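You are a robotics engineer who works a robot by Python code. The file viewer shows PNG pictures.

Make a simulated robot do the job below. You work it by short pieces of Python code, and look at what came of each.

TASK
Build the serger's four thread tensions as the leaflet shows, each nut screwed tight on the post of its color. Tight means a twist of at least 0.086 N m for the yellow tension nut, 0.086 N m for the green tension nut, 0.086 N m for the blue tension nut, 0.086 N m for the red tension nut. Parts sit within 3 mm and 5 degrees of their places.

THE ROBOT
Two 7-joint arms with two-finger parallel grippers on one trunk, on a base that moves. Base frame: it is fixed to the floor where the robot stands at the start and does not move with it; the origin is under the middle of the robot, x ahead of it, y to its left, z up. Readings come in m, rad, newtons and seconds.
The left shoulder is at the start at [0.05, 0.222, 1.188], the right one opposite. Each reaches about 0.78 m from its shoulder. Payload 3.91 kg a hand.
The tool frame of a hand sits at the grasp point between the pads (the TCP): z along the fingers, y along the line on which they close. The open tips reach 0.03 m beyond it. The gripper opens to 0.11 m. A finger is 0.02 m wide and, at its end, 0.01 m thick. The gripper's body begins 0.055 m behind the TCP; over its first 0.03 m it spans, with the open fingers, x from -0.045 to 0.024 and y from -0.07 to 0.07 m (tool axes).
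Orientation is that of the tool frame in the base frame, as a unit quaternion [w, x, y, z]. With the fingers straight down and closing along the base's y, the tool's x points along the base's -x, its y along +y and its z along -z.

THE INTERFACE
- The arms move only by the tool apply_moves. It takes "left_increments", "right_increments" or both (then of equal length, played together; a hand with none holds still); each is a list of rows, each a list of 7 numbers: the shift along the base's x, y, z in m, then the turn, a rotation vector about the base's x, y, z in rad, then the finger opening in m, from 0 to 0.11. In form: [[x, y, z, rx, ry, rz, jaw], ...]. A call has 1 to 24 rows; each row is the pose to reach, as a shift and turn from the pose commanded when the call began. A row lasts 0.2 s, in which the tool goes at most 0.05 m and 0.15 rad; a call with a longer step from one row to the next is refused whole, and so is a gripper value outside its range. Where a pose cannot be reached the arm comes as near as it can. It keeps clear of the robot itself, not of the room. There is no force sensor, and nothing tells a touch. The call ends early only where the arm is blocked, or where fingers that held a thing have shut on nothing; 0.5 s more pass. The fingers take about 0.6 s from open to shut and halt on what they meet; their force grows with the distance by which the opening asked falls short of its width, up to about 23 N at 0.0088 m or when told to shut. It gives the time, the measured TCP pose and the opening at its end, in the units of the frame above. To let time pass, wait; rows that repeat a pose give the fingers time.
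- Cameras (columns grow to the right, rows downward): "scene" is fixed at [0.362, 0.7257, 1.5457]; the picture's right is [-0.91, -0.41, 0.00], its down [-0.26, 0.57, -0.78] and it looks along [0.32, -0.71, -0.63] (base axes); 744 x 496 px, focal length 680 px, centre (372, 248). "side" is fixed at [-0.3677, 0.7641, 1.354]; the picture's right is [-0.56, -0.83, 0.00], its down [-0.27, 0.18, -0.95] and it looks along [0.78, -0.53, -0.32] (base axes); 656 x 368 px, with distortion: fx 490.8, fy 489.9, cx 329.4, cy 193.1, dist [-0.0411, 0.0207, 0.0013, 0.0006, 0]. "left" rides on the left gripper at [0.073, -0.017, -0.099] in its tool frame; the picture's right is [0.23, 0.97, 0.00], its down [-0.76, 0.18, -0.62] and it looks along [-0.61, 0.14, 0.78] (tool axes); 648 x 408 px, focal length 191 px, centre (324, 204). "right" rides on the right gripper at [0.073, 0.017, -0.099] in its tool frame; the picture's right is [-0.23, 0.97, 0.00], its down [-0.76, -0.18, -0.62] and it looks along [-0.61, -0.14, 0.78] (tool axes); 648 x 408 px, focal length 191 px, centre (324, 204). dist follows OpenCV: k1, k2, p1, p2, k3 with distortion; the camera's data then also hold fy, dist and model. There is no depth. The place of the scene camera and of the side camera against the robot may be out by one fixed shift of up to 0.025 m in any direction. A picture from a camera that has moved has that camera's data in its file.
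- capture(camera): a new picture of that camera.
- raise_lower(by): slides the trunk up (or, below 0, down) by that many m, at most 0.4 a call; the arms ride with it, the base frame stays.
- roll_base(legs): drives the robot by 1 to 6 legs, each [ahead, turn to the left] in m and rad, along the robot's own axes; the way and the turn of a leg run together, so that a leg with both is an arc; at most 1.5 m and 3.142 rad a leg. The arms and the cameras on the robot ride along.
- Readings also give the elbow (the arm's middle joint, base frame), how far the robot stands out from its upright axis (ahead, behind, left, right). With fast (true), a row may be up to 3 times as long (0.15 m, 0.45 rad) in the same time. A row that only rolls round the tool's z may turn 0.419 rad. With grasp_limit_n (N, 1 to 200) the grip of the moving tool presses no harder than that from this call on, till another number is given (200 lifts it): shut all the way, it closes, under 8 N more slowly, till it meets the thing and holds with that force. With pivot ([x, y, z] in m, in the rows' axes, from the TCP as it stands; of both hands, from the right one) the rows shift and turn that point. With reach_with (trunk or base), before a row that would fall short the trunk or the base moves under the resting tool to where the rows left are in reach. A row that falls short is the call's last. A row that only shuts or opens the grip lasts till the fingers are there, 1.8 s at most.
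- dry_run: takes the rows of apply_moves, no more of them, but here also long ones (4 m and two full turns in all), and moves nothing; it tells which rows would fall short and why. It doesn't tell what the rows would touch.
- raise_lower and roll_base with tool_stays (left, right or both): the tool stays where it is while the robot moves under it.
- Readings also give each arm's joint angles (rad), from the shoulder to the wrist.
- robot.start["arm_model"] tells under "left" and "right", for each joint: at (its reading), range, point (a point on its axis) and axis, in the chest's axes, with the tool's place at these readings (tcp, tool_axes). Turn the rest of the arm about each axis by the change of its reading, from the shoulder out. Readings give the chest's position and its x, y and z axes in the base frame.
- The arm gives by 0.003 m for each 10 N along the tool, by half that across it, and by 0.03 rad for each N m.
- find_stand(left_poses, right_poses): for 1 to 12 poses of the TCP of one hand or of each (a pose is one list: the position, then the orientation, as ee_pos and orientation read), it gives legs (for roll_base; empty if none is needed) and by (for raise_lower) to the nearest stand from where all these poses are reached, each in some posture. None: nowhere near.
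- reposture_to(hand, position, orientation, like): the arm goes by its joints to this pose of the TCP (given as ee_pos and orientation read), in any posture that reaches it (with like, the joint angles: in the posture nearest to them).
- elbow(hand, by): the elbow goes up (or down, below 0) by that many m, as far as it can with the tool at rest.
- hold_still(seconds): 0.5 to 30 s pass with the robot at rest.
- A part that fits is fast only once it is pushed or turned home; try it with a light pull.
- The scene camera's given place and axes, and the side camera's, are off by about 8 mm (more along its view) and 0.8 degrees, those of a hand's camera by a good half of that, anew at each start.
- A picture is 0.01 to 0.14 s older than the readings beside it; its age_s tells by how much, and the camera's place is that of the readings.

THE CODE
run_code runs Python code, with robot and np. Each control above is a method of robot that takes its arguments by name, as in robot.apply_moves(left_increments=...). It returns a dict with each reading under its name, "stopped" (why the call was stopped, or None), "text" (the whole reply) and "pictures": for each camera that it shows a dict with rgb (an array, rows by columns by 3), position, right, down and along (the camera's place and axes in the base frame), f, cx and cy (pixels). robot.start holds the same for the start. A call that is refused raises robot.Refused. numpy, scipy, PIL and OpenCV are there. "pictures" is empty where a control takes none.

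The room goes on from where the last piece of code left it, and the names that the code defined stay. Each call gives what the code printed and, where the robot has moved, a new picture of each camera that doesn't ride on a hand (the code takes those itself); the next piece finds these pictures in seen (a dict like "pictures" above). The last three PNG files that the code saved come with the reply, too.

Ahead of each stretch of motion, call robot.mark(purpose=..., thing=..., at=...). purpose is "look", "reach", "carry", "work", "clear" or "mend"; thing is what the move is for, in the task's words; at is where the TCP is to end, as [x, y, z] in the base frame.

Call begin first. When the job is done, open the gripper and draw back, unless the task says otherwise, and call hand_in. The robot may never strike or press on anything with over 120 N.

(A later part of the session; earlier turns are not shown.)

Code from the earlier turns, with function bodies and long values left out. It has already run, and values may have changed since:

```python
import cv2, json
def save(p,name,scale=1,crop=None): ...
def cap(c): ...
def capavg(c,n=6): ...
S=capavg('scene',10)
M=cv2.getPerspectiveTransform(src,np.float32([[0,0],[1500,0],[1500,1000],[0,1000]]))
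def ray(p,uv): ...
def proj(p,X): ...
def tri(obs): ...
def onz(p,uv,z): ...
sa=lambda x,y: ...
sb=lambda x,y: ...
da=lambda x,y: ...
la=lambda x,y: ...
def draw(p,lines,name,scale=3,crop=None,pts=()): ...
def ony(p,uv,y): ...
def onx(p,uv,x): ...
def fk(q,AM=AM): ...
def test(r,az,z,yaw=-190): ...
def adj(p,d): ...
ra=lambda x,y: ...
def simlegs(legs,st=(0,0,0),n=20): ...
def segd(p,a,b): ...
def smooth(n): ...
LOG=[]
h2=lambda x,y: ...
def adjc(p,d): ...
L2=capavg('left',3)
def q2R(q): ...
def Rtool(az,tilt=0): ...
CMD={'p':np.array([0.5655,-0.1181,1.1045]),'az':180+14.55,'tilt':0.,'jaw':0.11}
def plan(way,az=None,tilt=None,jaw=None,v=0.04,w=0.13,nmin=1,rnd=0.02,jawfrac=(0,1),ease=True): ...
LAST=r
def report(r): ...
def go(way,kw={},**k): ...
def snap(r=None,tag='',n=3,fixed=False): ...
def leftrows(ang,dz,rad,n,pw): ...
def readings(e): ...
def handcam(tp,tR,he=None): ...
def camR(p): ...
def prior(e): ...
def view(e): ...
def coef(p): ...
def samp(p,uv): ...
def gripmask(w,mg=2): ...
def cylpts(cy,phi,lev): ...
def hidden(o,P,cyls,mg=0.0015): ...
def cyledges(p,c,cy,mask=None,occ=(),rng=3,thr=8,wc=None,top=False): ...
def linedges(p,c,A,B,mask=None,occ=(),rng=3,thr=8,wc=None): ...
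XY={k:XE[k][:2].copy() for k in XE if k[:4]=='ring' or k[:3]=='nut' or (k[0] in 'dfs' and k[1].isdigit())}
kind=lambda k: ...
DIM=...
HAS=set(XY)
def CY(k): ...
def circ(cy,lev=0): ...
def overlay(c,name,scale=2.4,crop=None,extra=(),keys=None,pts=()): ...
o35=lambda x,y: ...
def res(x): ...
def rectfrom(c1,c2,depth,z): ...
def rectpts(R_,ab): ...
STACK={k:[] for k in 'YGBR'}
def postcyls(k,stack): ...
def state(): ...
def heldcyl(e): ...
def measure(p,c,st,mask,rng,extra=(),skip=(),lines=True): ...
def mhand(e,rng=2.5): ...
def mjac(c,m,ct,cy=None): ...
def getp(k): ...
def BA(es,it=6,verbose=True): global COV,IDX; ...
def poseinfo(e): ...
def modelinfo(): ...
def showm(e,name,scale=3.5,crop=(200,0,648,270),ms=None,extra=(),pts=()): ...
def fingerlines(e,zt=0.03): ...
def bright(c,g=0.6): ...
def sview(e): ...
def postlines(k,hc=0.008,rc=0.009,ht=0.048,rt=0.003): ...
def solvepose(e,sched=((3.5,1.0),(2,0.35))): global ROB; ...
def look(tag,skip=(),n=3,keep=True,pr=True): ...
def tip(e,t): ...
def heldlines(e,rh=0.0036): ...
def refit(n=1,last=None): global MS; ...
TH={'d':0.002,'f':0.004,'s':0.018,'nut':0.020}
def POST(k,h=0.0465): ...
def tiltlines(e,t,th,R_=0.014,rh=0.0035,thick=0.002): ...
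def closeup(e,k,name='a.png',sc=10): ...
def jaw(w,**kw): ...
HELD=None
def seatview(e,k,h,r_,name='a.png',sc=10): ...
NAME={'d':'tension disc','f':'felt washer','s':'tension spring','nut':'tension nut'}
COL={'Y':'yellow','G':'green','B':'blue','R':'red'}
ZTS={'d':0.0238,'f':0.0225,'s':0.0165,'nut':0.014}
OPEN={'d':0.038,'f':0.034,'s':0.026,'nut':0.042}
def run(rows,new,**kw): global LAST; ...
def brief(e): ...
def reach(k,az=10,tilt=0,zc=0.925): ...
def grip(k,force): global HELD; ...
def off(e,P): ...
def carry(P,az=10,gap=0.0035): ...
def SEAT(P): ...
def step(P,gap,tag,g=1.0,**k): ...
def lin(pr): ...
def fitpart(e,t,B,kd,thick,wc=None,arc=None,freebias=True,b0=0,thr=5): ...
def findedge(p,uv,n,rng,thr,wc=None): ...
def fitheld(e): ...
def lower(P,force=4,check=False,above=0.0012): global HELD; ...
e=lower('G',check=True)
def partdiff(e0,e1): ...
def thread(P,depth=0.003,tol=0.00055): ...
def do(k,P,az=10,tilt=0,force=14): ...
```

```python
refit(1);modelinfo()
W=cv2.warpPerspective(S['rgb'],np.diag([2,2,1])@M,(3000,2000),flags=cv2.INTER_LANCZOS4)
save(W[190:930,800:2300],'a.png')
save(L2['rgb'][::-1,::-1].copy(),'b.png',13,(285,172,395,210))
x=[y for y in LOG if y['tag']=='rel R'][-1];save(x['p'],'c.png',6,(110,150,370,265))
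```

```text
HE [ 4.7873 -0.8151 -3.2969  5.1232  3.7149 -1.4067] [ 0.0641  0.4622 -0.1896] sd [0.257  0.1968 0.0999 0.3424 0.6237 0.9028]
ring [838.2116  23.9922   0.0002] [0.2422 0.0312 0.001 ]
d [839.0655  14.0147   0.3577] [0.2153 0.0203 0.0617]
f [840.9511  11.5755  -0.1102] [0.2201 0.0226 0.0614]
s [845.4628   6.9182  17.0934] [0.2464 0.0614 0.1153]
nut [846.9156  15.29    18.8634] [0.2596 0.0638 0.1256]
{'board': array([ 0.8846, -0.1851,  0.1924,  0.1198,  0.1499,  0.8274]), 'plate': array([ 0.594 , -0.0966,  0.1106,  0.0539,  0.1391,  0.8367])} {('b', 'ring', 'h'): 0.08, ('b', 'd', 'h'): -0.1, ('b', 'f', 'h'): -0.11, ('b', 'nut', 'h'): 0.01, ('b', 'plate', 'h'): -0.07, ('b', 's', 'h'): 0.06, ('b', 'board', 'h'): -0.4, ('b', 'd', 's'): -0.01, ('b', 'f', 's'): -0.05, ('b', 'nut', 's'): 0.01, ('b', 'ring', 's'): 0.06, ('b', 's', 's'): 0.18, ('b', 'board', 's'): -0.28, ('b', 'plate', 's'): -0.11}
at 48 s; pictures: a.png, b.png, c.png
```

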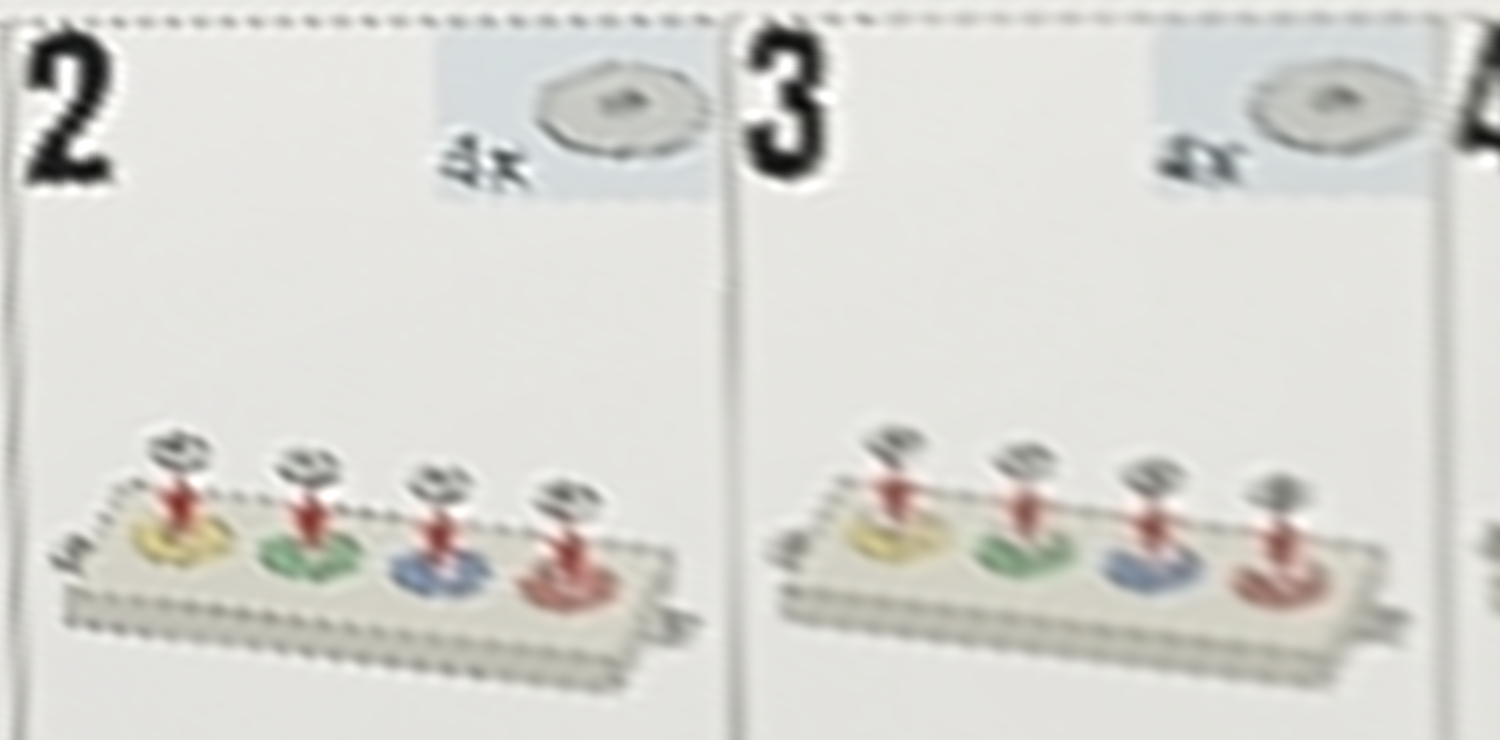

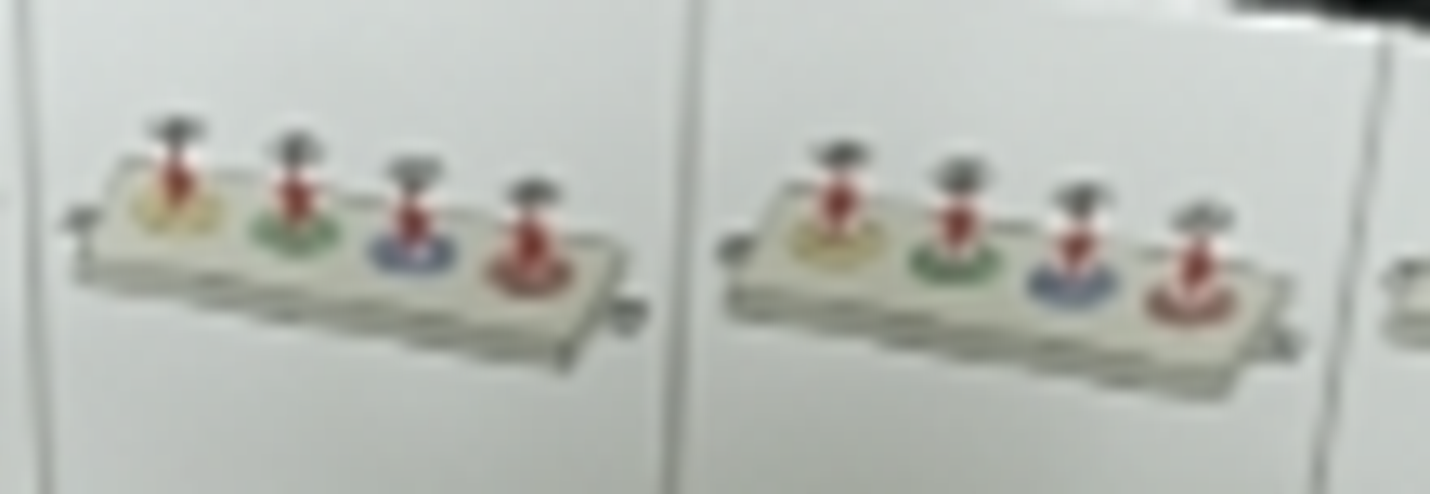

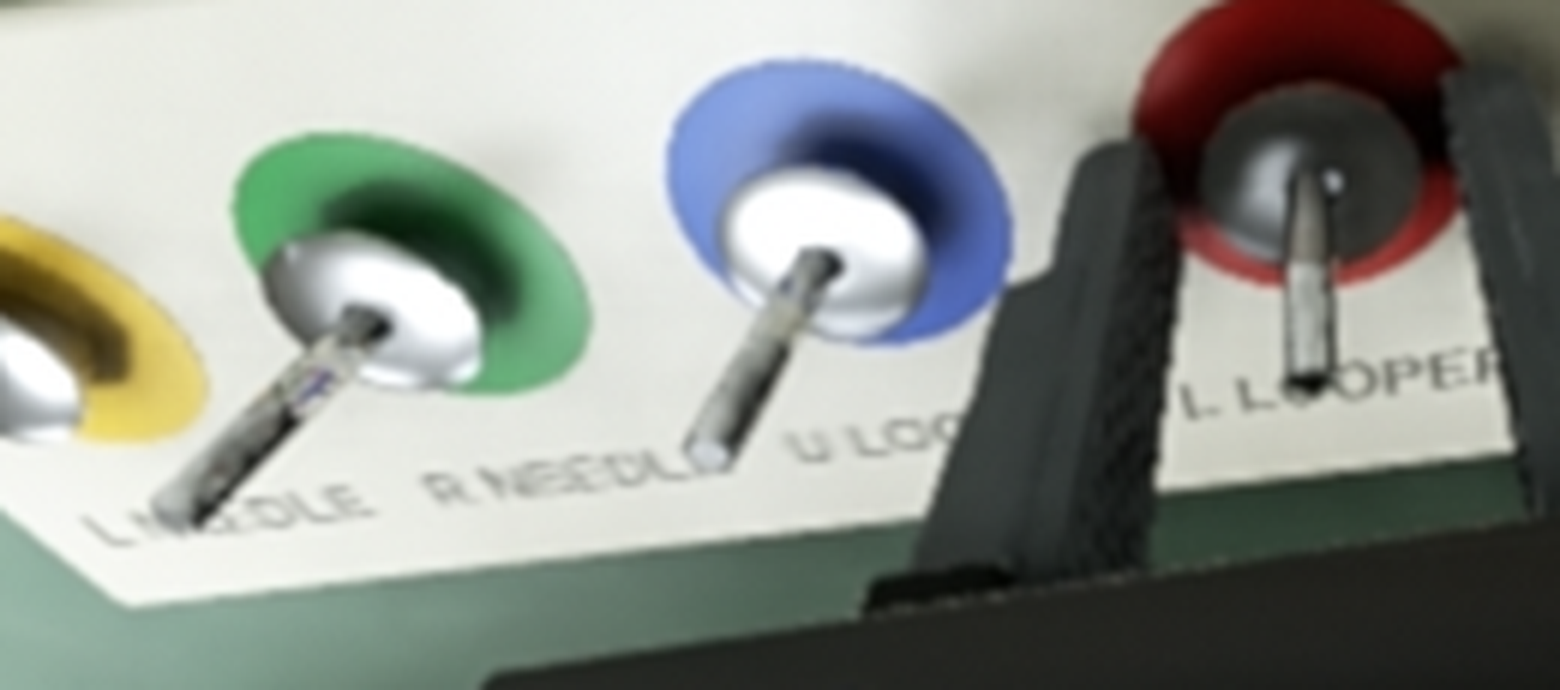

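```python
HT={'d':0.0032,'f':0.004,'s':0.018,'nut':0.02}
def SEAT(P): return 0.0065+sum(HT[x] for x in STACK[P])
def thread(P,depth=0.0035,tol=0.0007):
    e=LOG[-1]
    for i in range(4):
        o=off(e,P)
        if np.linalg.norm(o[:2])<tol*(1+0.1*i) and o[2]<0.0036: break
        e=step(P,0.0011,'align')
    else: raise RuntimeError('not aligned')
    e1=step(P,-depth,'thread');pd=partdiff(e,e1);lag=off(e1,P)[2]+depth;print('partdiff',round(pd,1),'lag',round(lag*1e3,2))
    if pd>14 or lag>0.0016: closeup(e1,P,'b.png',10);raise RuntimeError('check')
def do(k,P,az=10,tilt=0,force=14,paz=10):
    reach(k,az,tilt);grip(k,force);carry(P,az=paz,gap=0.003);thread(P);h=SEAT(P)+TH[kind(k)];e=lower(P);seatview(e,P,h,DIM[kind(k)][1],name=P+'.png',sc=6)
do('d12','R');do('d02','B')
```

```text
at d12 t51.3 n16 med0.22 dr1.3 w37.7 err[ 0.31  0.6  -1.1 ] part in tool [-0.35  0.55 23.7 ]
grip d12 t52.3 n15 med0.23 dr1.5 w27.1 err[ 0.75  0.56 -1.14] part in tool [-0.45 -0.12 23.76]
held: model [-0.45 -0.12 23.76] grip [-0.15  0.33] 0.19 0.13 hover [-0.39  0.17] 0.09 0.12
hover R t55.0 n7 med0.11 dr0.6 w27.0 err[ 0.14  0.79 -0.47] off [0.34 0.43 2.54]
thread R t55.6 n7 med0.12 dr0.6 w27.0 err[ 0.44 -0.19 -0.19] move [-0.34 -0.43 -6.04] off [ 0.31 -0.99 -3.22]
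partdiff 1.9 lag 0.28
rel R t57.0 n7 med0.12 dr0.4 w37.6 err[-0.14 -0.66 -1.01]
at d02 t60.1 n15 med0.17 dr1.1 w37.6 err[ 1.2   0.1  -0.53] part in tool [-1.22 -0.15 24.27]
grip d02 t61.0 n14 med0.14 dr0.7 w27.2 err[ 0.61  0.85 -0.01] part in tool [ 0.42  0.85 24.32]
held: model [ 0.42  0.85 24.32] grip [0.28 0.39] 0.15 0.16 hover [0.17 0.02] 0.25 0.08
hover B t63.6 n7 med0.10 dr0.5 w27.2 err[-0.32 -0.44 -1.23] off [-0.52  0.08  1.78]
thread B t64.3 n7 med0.09 dr1.1 w27.2 err[ 0.71 -0.33 -1.42] move [ 0.52 -0.08 -5.28] off [ 0.97  0.11 -3.7 ]
partdiff 1.3 lag -0.2
rel B t65.6 n7 med0.11 dr0.7 w37.5 err[-0.08 -0.51 -0.71]
at 66 s; pictures: scene, side, R.png, B.png
```

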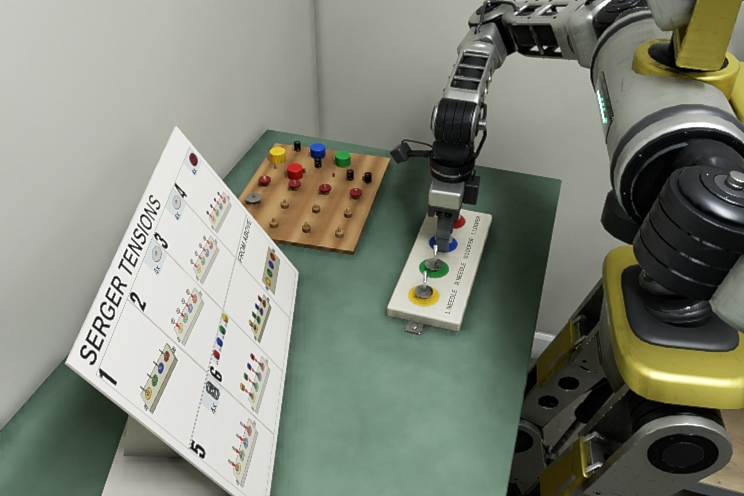

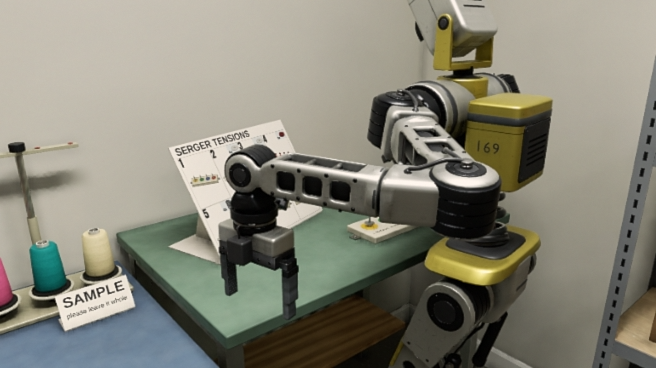

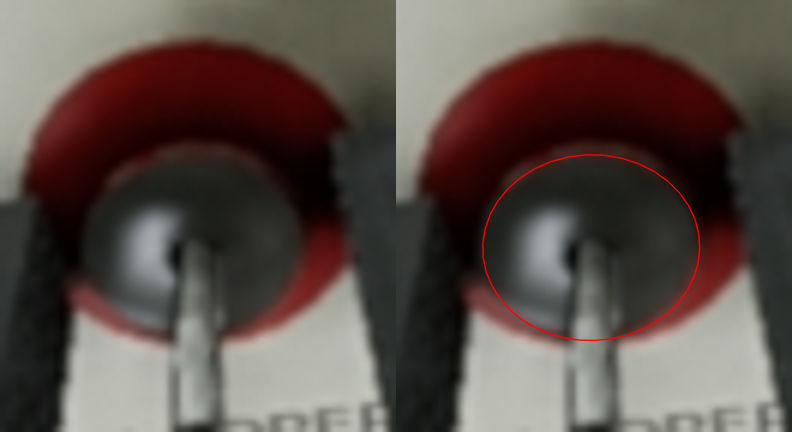

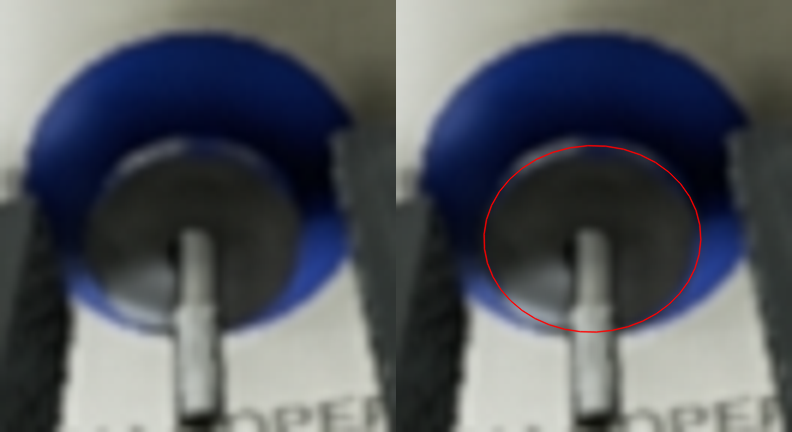

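```python
refit(1,8)
do('d13','G',tilt=6);do('d03','Y',tilt=6)
```

```text
at d13 t69.0 n12 med0.22 dr1.4 w37.5 err[-0.42 -0.13 -1.14] part in tool [ 0.5  -0.04 23.71]
grip d13 t70.2 n11 med0.19 dr1.5 w27.0 err[-0.33  0.   -1.07] part in tool [-0.1   0.13 23.85]
held: model [-0.1   0.13 23.85] grip [-0.28  0.24] 0.23 0.11 hover [-0.34  0.2 ] 0.17 0.22
hover G t73.1 n7 med0.10 dr0.7 w27.0 err[ 1.72  0.   -1.03] off [ 1.48 -0.17  1.96]
align G t73.5 n7 med0.11 dr0.3 w27.0 err[ 1.33  1.19 -1.36] move [-1.48  0.17 -0.86] off [-0.37  1.2   0.77]
align G t74.0 n7 med0.11 dr0.5 w27.0 err[ 1.79  0.22 -0.7 ] move [ 0.37 -1.2   0.33] off [ 0.46 -0.96  1.76]
align G t74.5 n7 med0.11 dr0.5 w27.0 err[ 1.01  0.01 -0.98] move [-0.46  0.96 -0.66] off [-0.77 -0.22  0.82]
thread G t75.0 n7 med0.11 dr0.7 w27.0 err[ 1.19  0.28 -0.75] move [ 0.77  0.22 -4.32] off [ 0.19  0.29 -3.27]
partdiff 2.2 lag 0.23
rel G t76.3 n7 med0.11 dr0.5 w37.5 err[-0.61 -0.23 -1.48]
at d03 t79.8 n12 med0.17 dr0.5 w37.5 err[ 0.23  0.22 -0.53] part in tool [-0.39  0.28 24.24]
grip d03 t80.6 n11 med0.16 dr0.2 w27.2 err[ 0.61  0.21 -0.96] part in tool [-0.35 -0.09 23.33]
held: model [-0.35 -0.09 23.33] grip [-0.26  0.21] 0.19 0.13 hover [-0.24  0.21] 0.14 0.17
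hover Y t83.7 n7 med0.09 dr0.4 w27.1 err[ 0.41 -0.68 -2.4 ] off [ 0.51 -1.    0.59]
align Y t84.2 n7 med0.09 dr0.5 w27.1 err[ 0.33 -0.78 -2.09] move [-0.51  1.    0.51] off [-0.08 -0.11  1.41]
thread Y t84.8 n7 med0.08 dr1.2 w27.1 err[ 1.07 -0.51 -1.13] move [ 0.08  0.11 -4.91] off [ 0.72  0.28 -2.54]
partdiff 3.4 lag 0.96
rel Y t86.1 n7 med0.11 dr0.6 w37.7 err[ 0.1   1.03 -1.7 ]
at 86 s; pictures: scene, side, G.png, Y.png
```

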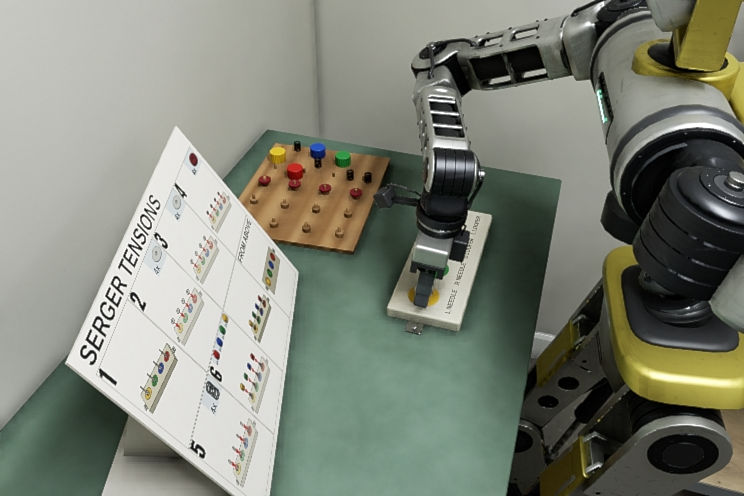

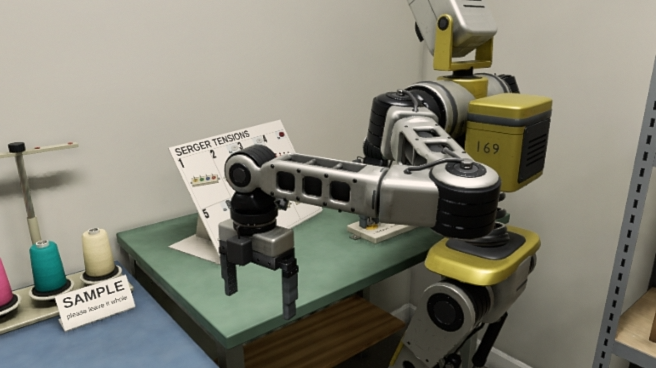

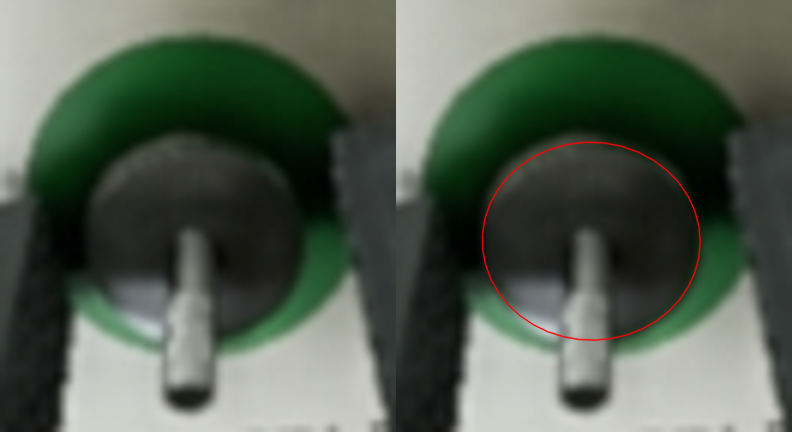

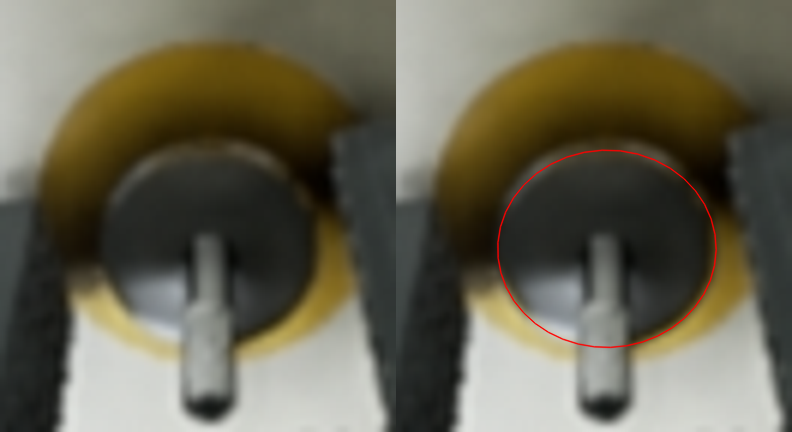

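```python
refit(1,8);modelinfo()
E=np.array([x['tp']-x['cmd']['p'] for x in LOG[15:] if 'tp' in x]);MU=E.mean(0);print(MU*1e3,E.std(0)*1e3)
e=LOG[-1]
L=[(circ([*POST(P,h),0.014,0]),col) for P in 'GBR' for h,col in ((0.0085,(255,0,255)),(0.0117,(255,0,0)))]
a=draw(view(e),[],'a.png',6,(375,95,635,205));b=draw(view(e),L,'a.png',6,(375,95,635,205));save(np.vstack([a,b]),'a.png')
x=[y for y in LOG if y['tag']=='at d13'][-1];draw(bright(view(x),0.75),[],'b.png',5,(340,60,648,250))
x=[y for y in LOG if y['tag']=='at d12'][-1];draw(bright(view(x),0.75),[],'c.png',5,(340,0,648,240));
```

```text
HE [ 4.8287 -0.8695 -3.2985  4.8909  3.389  -2.3862] [ 0.0647  0.4953 -0.2364] sd [0.2316 0.1802 0.0998 0.2716 0.4999 0.5978]
ring [838.427   23.9292   0.0003] [0.2043 0.0259 0.001 ]
d [839.344   13.991    0.3354] [0.1757 0.0165 0.0557]
f [841.2744  11.5693  -0.1046] [0.1771 0.0182 0.047 ]
s [845.7563   6.9261  17.1184] [0.1926 0.05   0.0854]
nut [847.6288  15.0974  19.0717] [0.1875 0.0364 0.0673]
{'board': array([ 0.8846, -0.1848,  0.1929,  0.1199,  0.1496,  0.8279]), 'plate': array([ 0.594 , -0.0966,  0.1112,  0.0538,  0.1389,  0.837 ])} {('b', 'ring', 'h'): 0.14, ('b', 'd', 'h'): -0.07, ('b', 'f', 'h'): -0.12, ('b', 'nut', 'h'): 0.08, ('b', 'plate', 'h'): -0.04, ('b', 's', 'h'): 0.01, ('b', 'board', 'h'): -0.38, ('b', 'd', 's'): -0.0, ('b', 'f', 's'): -0.06, ('b', 'nut', 's'): 0.04, ('b', 'ring', 's'): 0.08, ('b', 's', 's'): 0.17, ('b', 'board', 's'): -0.34, ('b', 'plate', 's'): -0.11}
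[ 0.3124  0.1025 -0.7815] [0.7024 0.6434 0.5912]
at 86 s; pictures: a.png, b.png, c.png
```

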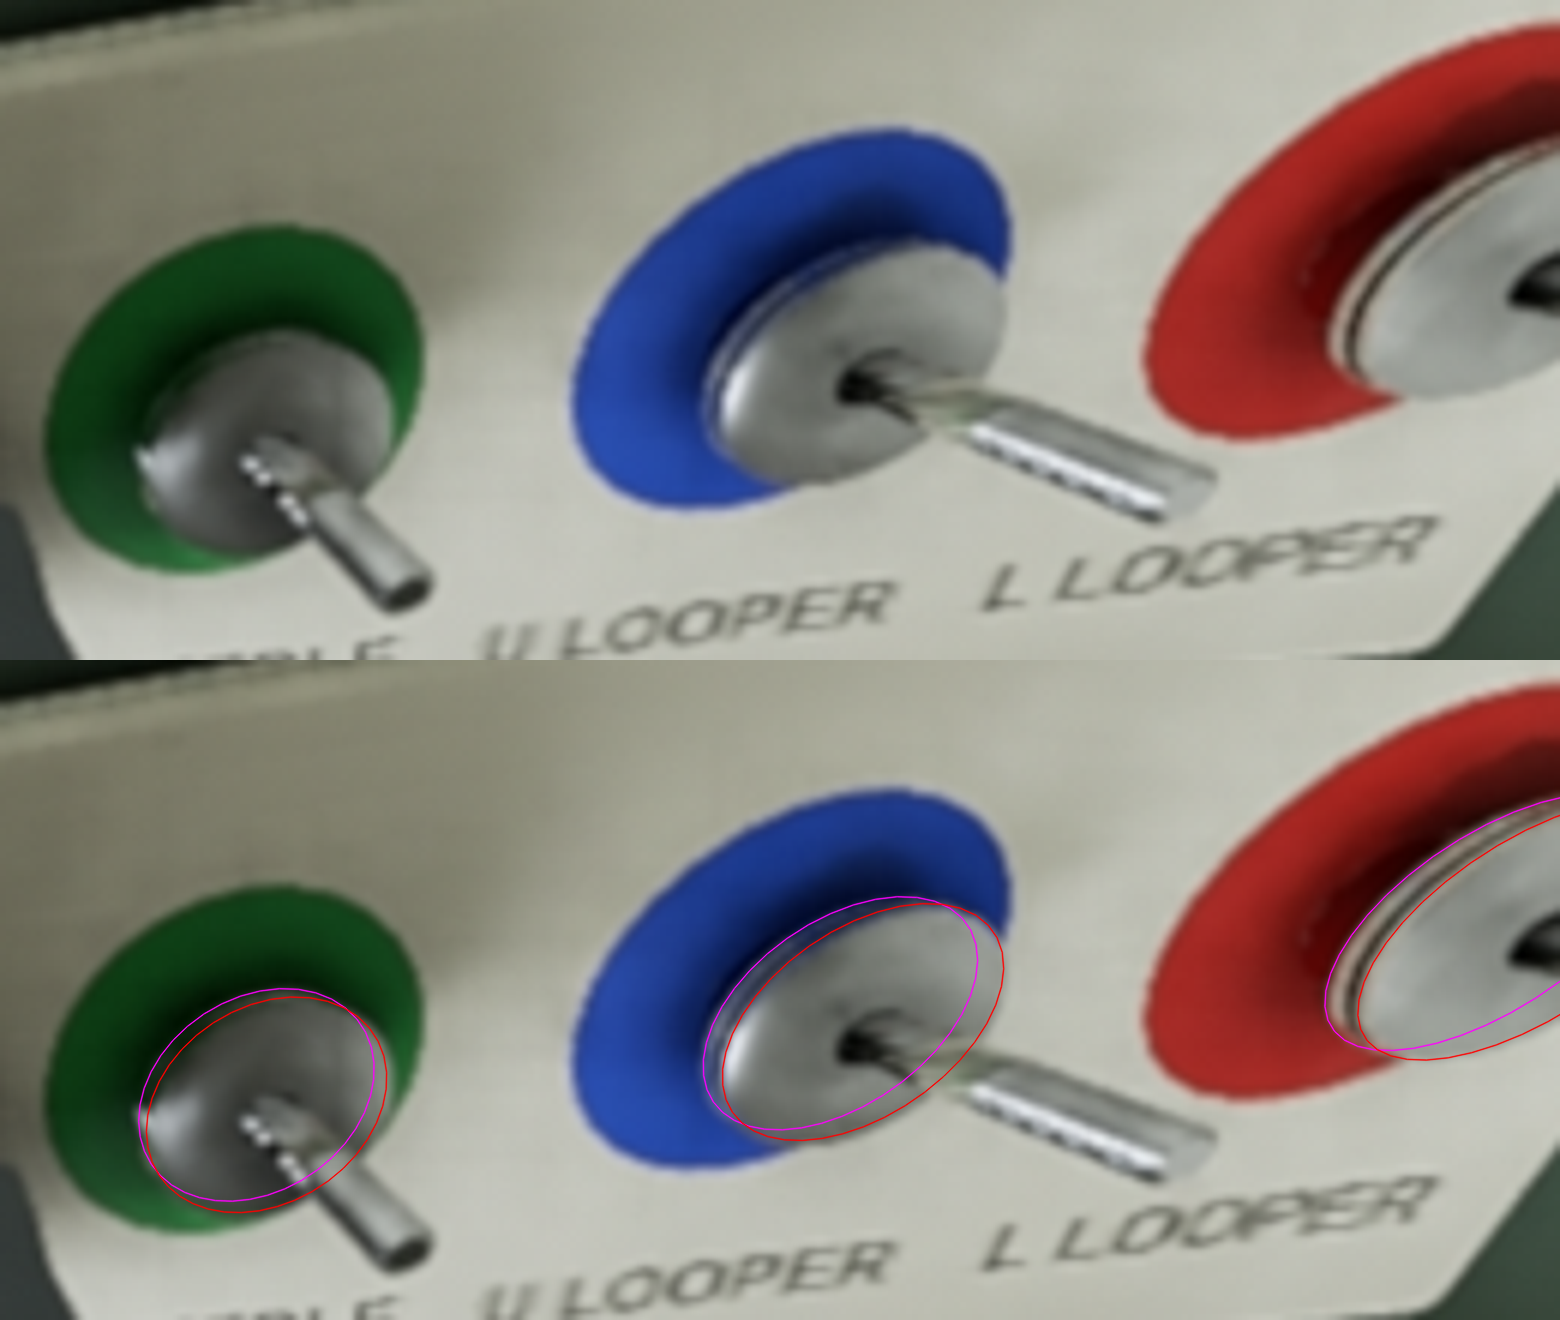

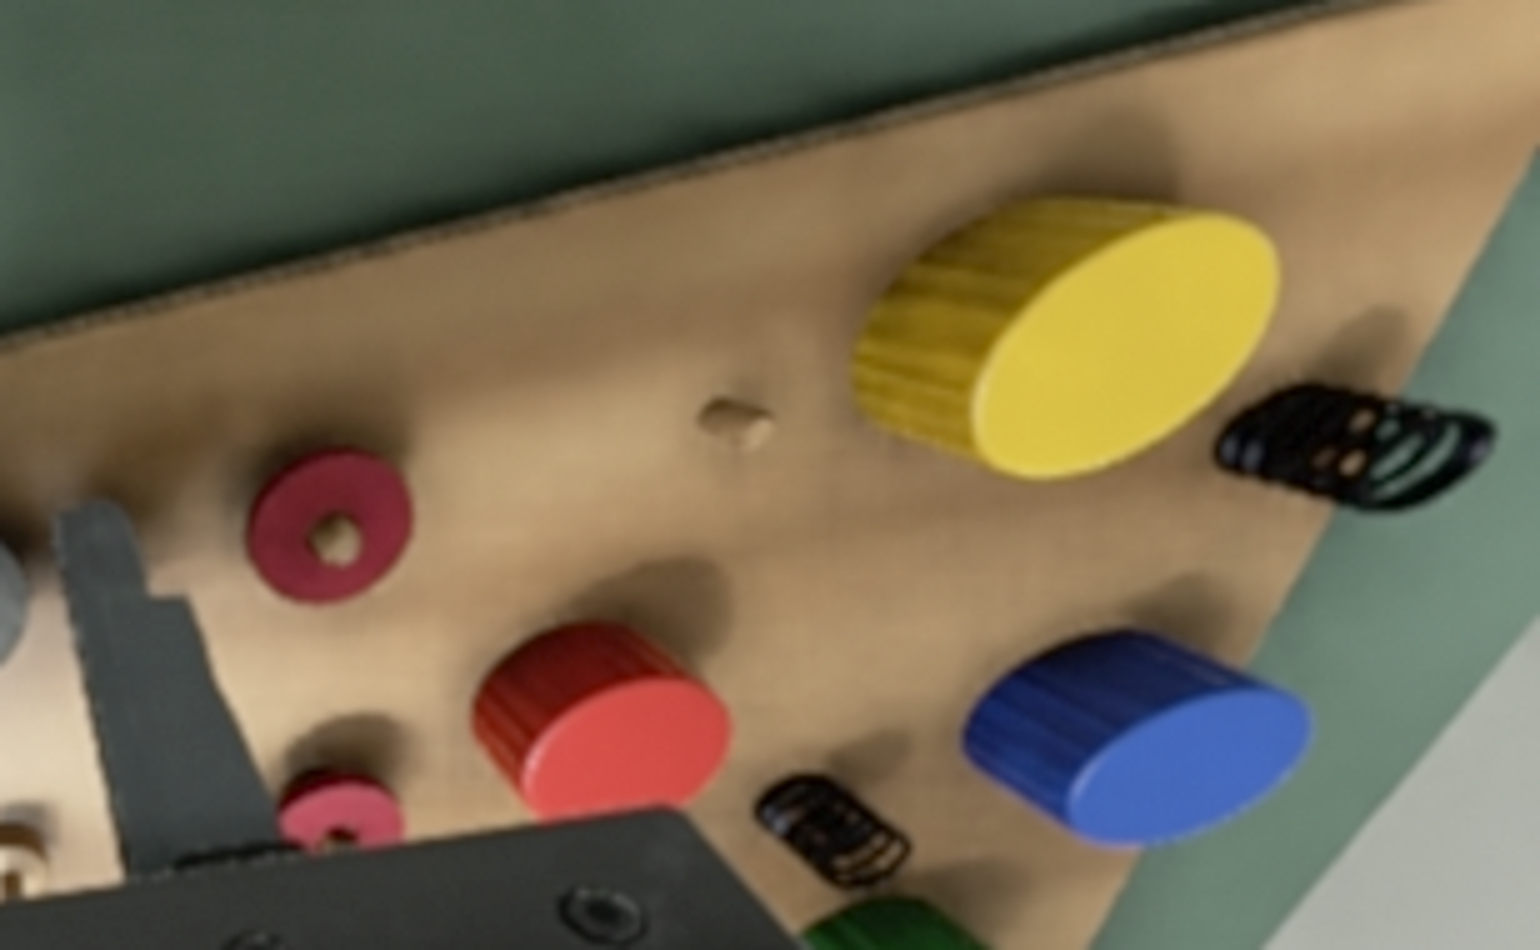

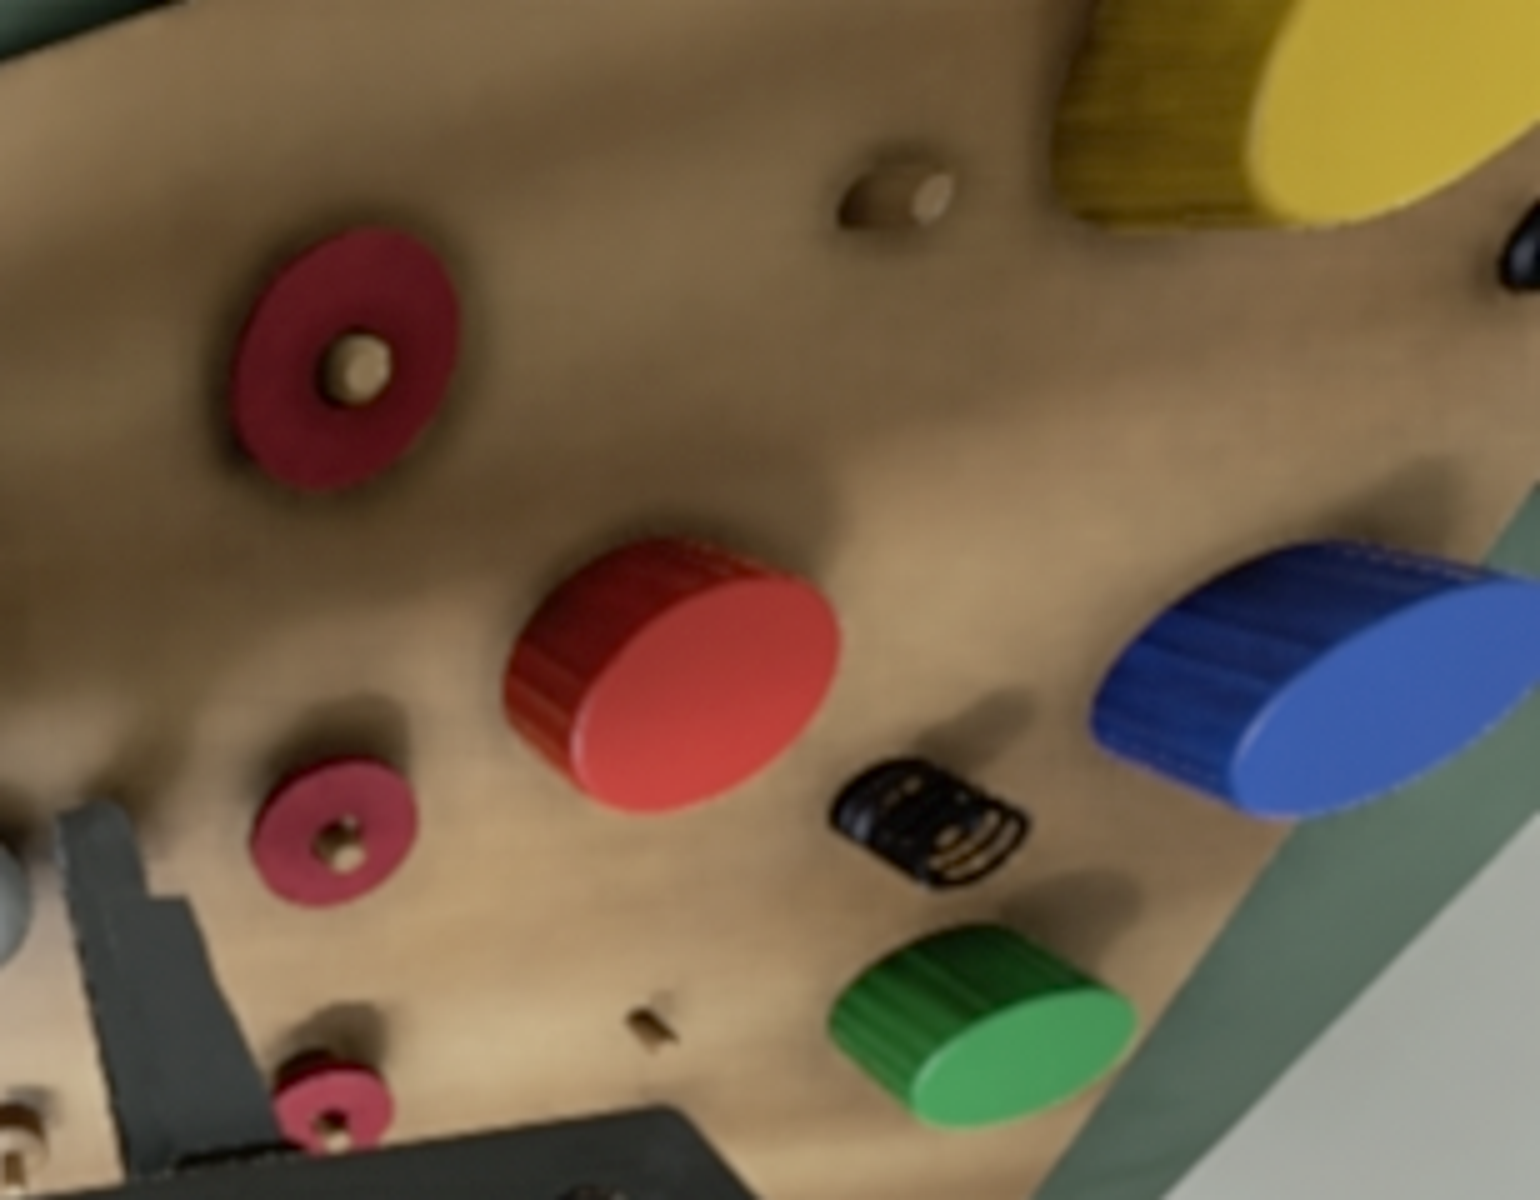

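```python
g_=np.mean([XY['f%d'%i]-XY['d1%d'%i] for i in range(4)],0);PEG=[XY['f%d'%i]+g_ for i in range(4)]
def clearance(k,az,w):
    ob=[(XY[j],DIM[kind(j)][1]) for j in HAS if j!=k and kind(j)!='ring']+[(p,0.0025) for p in PEG]+[(XY[j],0.008) for j in XY if j not in HAS and kind(j) in 'df']
    a=np.radians(az);m=1
    for p,r_ in ob:
        d=p-XY[k];x=abs(d@[np.cos(a),np.sin(a)]);y=abs(d@[np.sin(a),-np.cos(a)])
        m=min(m,np.hypot(max(x-0.0105,0),max(DIM[kind(k)][1]-y,y-w/2-0.011,0))-r_)
    return round(m*1e3,1)
AZS=(-50,-35,-20,-5,10,25,40,55,70,85,100);print(AZS)
for k in sorted(HAS):
    if kind(k)!='ring':print(k,[clearance(k,az,OPEN[kind(k)]).item() for az in AZS])
ZTS['f']=0.0243
def drift(rho=0.3): return rho*(LOG[-1]['tp']-CMD['p']-MU)
def step(P,gap,tag,via=None):
    o=off(LOG[-1],P);d=-o+[0,0,gap]+drift()
    rows,new=plan([CMD['p']+d])
    if via is not None: rows=[[float(d[0]),float(d[1]),float(min(via-o[2],0)),0,0,0,CMD['jaw']]]+rows
    run(rows,new)
    e=look(tag+' '+P,keep=False,pr=False);print(brief(e),'move',np.round(d*1e3,2),'off',np.round(off(e,P)*1e3,2));return e
def thread(P,depth=0.004,tol=0.0009):
    e=LOG[-1]
    for i in range(4):
        o=off(e,P)
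        if np.linalg.norm(o[:2])<tol*(1+0.1*i) and o[2]<0.0042: break
        e=step(P,0.0014,'align')
    else: raise RuntimeError('not aligned')
    e1=step(P,-depth,'thread',via=0.0008 if np.linalg.norm(o[:2])>0.0006 else None);pd=partdiff(e,e1);lag=off(e1,P)[2]+depth;print('partdiff',round(pd,1),'lag',round(lag*1e3,2))
    closeup(e1,P,'b.png',7)
    if pd>14 or lag>0.0016: raise RuntimeError('check')
def carry(P,az=10,gap=0.003):
    kd=kind(HELD['k']);tgt=POST(P)+[0,0,gap+TH[kd]]-Rtool(az,CMD['tilt']).apply(HELD['t']*[1,0,1]+[0,0.0002,0])-MU
    robot.mark(purpose='carry',thing=f'{NAME[kd]} onto the {COL[P]} post',at=[float(x) for x in tgt-[0,0,gap+0.0465-SEAT(P)]])
    rows,new=plan([CMD['p']+[0,0,0.045 if kd in 'df' else 0.055],tgt+[0,0,0.014],tgt],az=az,v=0.048)
    t=robot.dry_run(right_increments=rows)['text']
    if not t.startswith('every'): print(t);raise RuntimeError('reach')
    run(rows,new)
    e=look('hover '+P,pr=False);fitheld(e);print(brief(e),'off',np.round(off(e,P)*1e3,2));return e
reach('f3',10,6);g=grip('f3',12);e=carry('Y');closeup(e,'Y');closeup(g|{'st':e['st']},'Y','b.png',7)
```

```text
(-50, -35, -20, -5, 10, 25, 40, 55, 70, 85, 100)
f0 [17.3, 21.3, 19.7, 20.3, 21.0, 19.8, 20.7, 22.0, 17.6, 16.8, 18.5]
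f1 [17.3, 21.3, 21.2, 20.4, 22.1, 20.6, 20.8, 22.0, 17.6, 16.8, 18.5]
f2 [16.9, 13.0, 6.7, 0.5, -1.6, 0.2, -0.7, -1.1, 3.8, 10.7, 15.6]
f3 [16.8, 18.2, 16.5, 17.4, 21.8, 20.6, 20.9, 22.0, 17.6, 16.8, 18.5]
nutB [14.2, 19.1, 12.9, 5.0, 0.5, 2.1, 1.2, 2.6, 6.4, 8.0, 7.0]
nutG [10.2, 8.6, 11.8, 13.0, 13.3, 12.0, 16.5, 11.1, 10.2, 11.6, 9.9]
nutR [-2.5, -2.5, -2.5, -2.5, -1.9, -0.3, -1.2, -0.3, 6.9, 9.2, 4.4]
nutY [13.0, 10.7, 7.7, 0.7, -2.5, -2.5, -2.4, 5.0, 11.1, 15.7, 20.2]
s0 [-2.5, -0.8, 1.5, 4.0, 2.3, -0.1, -2.2, -2.5, -2.5, -2.5, -2.5]
s1 [-2.2, 3.3, 7.7, 10.7, 12.8, 11.9, 9.6, 6.1, 1.2, -2.5, -1.5]
s2 [3.9, 5.7, 5.1, 0.7, 0.2, 1.9, 1.0, -0.1, 3.2, 9.0, 8.0]
s3 [8.5, 10.4, 12.1, 10.7, 10.2, 13.0, 10.5, 6.5, 6.0, 7.8, 6.9]
at f3 t89.9 n8 med0.14 dr0.2 w34.8 err[ 1.34 -0.42 -0.34] part in tool [-1.2  -0.64 24.83]
grip f3 t91.0 n7 med0.18 dr1.2 w22.0 err[ 0.62 -0.26 -0.95] part in tool [ 0.71  0.29 23.76]
held: model [ 0.71  0.29 23.76] grip [0.49 0.12] -0.04 0.13 hover [1.3  0.45] 0.76 0.22
hover Y t94.5 n7 med0.08 dr0.5 w22.0 err[-0.24  0.67 -1.44] off [-0.4   0.48  2.34]
at 94 s; pictures: scene, side, a.png, b.png
```

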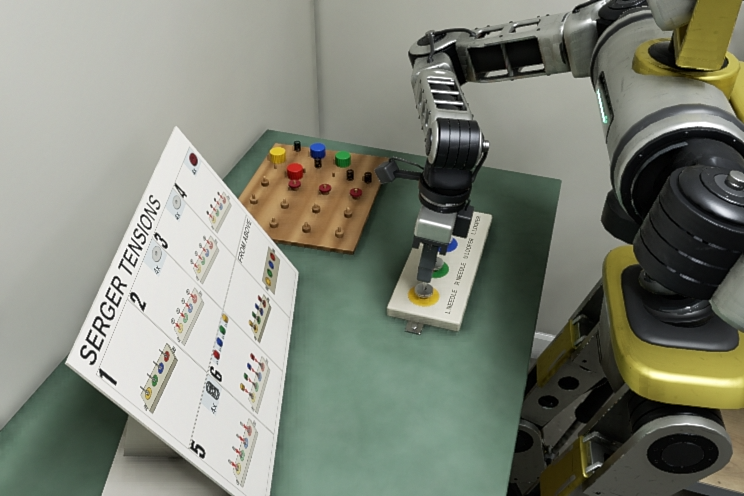

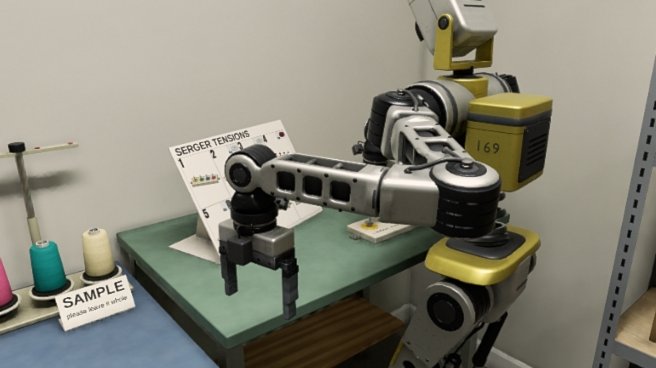

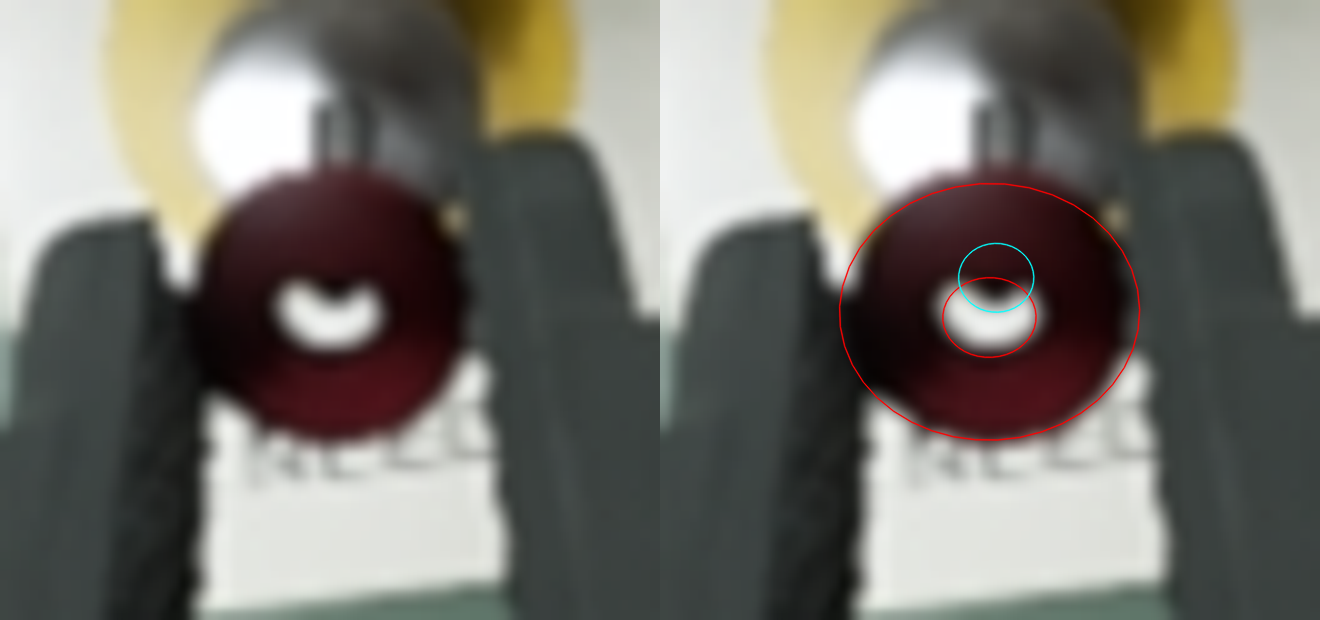

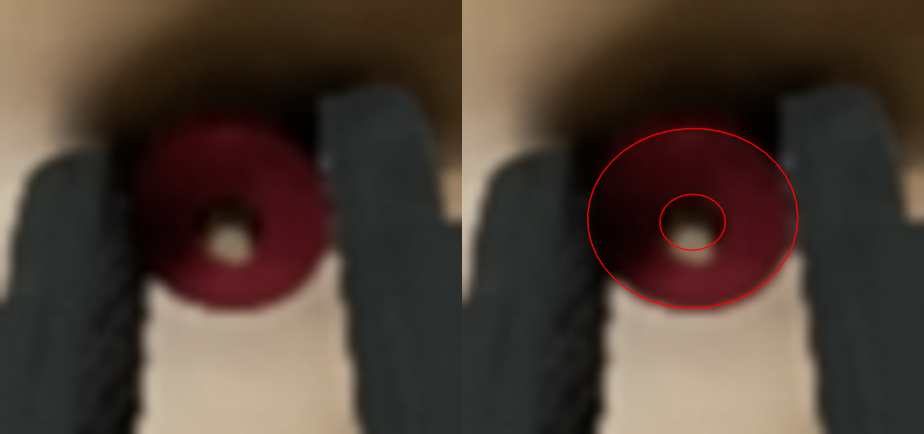

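```python
t0=g['tR'].T@(CY('f3')[:3]-g['tp'])
for th in (0,0.001,0.002,0.003,0.004):
    b=fitpart(e,t0,HELD['B'],'f',th,thr=3);a=fitpart(g,t0,HELD['B'],'f',th,thr=3);print(th,np.round(b[0]*1e3,2),round(b[1],2),round(b[2],2),'|',np.round(a[0]*1e3,2),round(a[1],2),round(a[2],2))
Sn=capavg('scene',4)
a=draw(S,[],'a.png',14,(245,168,340,210));b=draw(Sn,[],'a.png',14,(245,168,340,210));save(np.vstack([a,b]),'a.png')
```

```text
0 [ 1.3   0.45 23.82] 0.76 0.22 | [ 0.49  0.12 23.74] -0.04 0.13
0.001 [ 1.1  0.4 23.8] 0.56 0.18 | [ 0.28  0.04 23.72] -0.25 0.16
0.002 [ 0.91  0.31 23.78] 0.35 0.15 | [ 0.09 -0.08 23.7 ] -0.45 0.18
0.003 [ 0.71  0.2  23.76] 0.17 0.12 | [-0.1  -0.17 23.68] -0.67 0.2
0.004 [ 0.51  0.11 23.74] -0.01 0.11 | [-0.28 -0.28 23.66] -0.87 0.2
at 94 s; pictures: a.png
```

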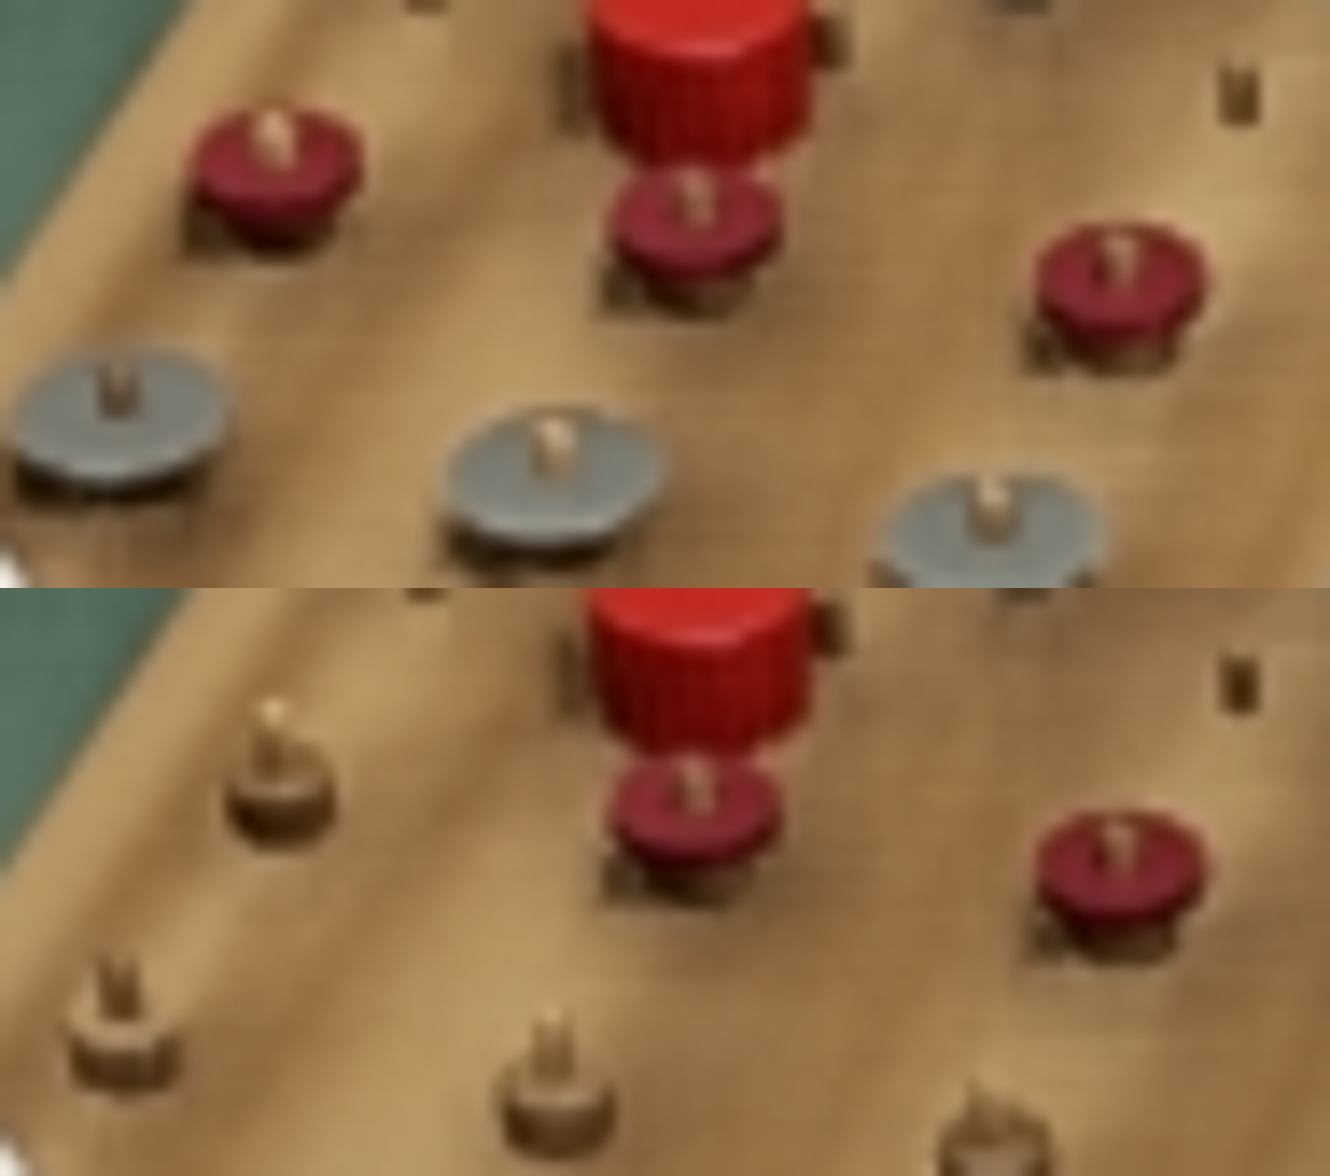

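```python
def fitheld(e):
    k=HELD['k'];kd=kind(k);g=[y for y in LOG if y['tag']=='grip '+k][-1];t=g['tR'].T@(CY(k)[:3]-g['tp'])
    th={'d':(0,0),'f':(0,0.004)}.get(kd,(DIM[kd][2],)*2)
    a=fitpart(g,t,HELD['B'],kd,th[0],thr=3);b=fitpart(e,t,HELD['B'],kd,th[1],thr=3)
    print('held: model',np.round(t*1e3,2),'grip',np.round(a[0][:2]*1e3,2),round(a[1],2),round(a[2],2),'hover',np.round(b[0][:2]*1e3,2),round(b[1],2),round(b[2],2))
    tt=(a[0]+b[0])/2;tt[0]=0.8*tt[0]+0.2*t[0];HELD['t']=tt;e['st']['held']['t']=tt.copy();HELD['dis']=np.linalg.norm(a[0]-b[0]);return a,b
fitheld(e);print(off(e,'Y')*1e3)
thread('Y',depth=0.005);h=SEAT('Y')+0.004;e=lower('Y',above=0.003);seatview(e,'Y',h,0.0115,sc=7)
```

```text
held: model [ 0.71  0.29 23.76] grip [0.49 0.12] -0.04 0.13 hover [0.51 0.11] -0.01 0.11
[-0.745   0.5886  2.3467]
align Y t94.9 n7 med0.08 dr0.6 w22.0 err[ 0.28  0.68 -1.43] move [ 0.58 -0.42 -1.14] off [0.36 0.19 1.21]
thread Y t95.5 n7 med0.08 dr0.8 w22.0 err[ 0.51  0.7  -1.  ] move [-0.37 -0.02 -6.4 ] off [ 0.21  0.18 -4.76]
partdiff 4.2 lag 0.24
rel Y t96.8 n7 med0.09 dr0.6 w33.7 err[-0.31  0.53 -1.51]
at 97 s; pictures: scene, side, b.png, a.png
```

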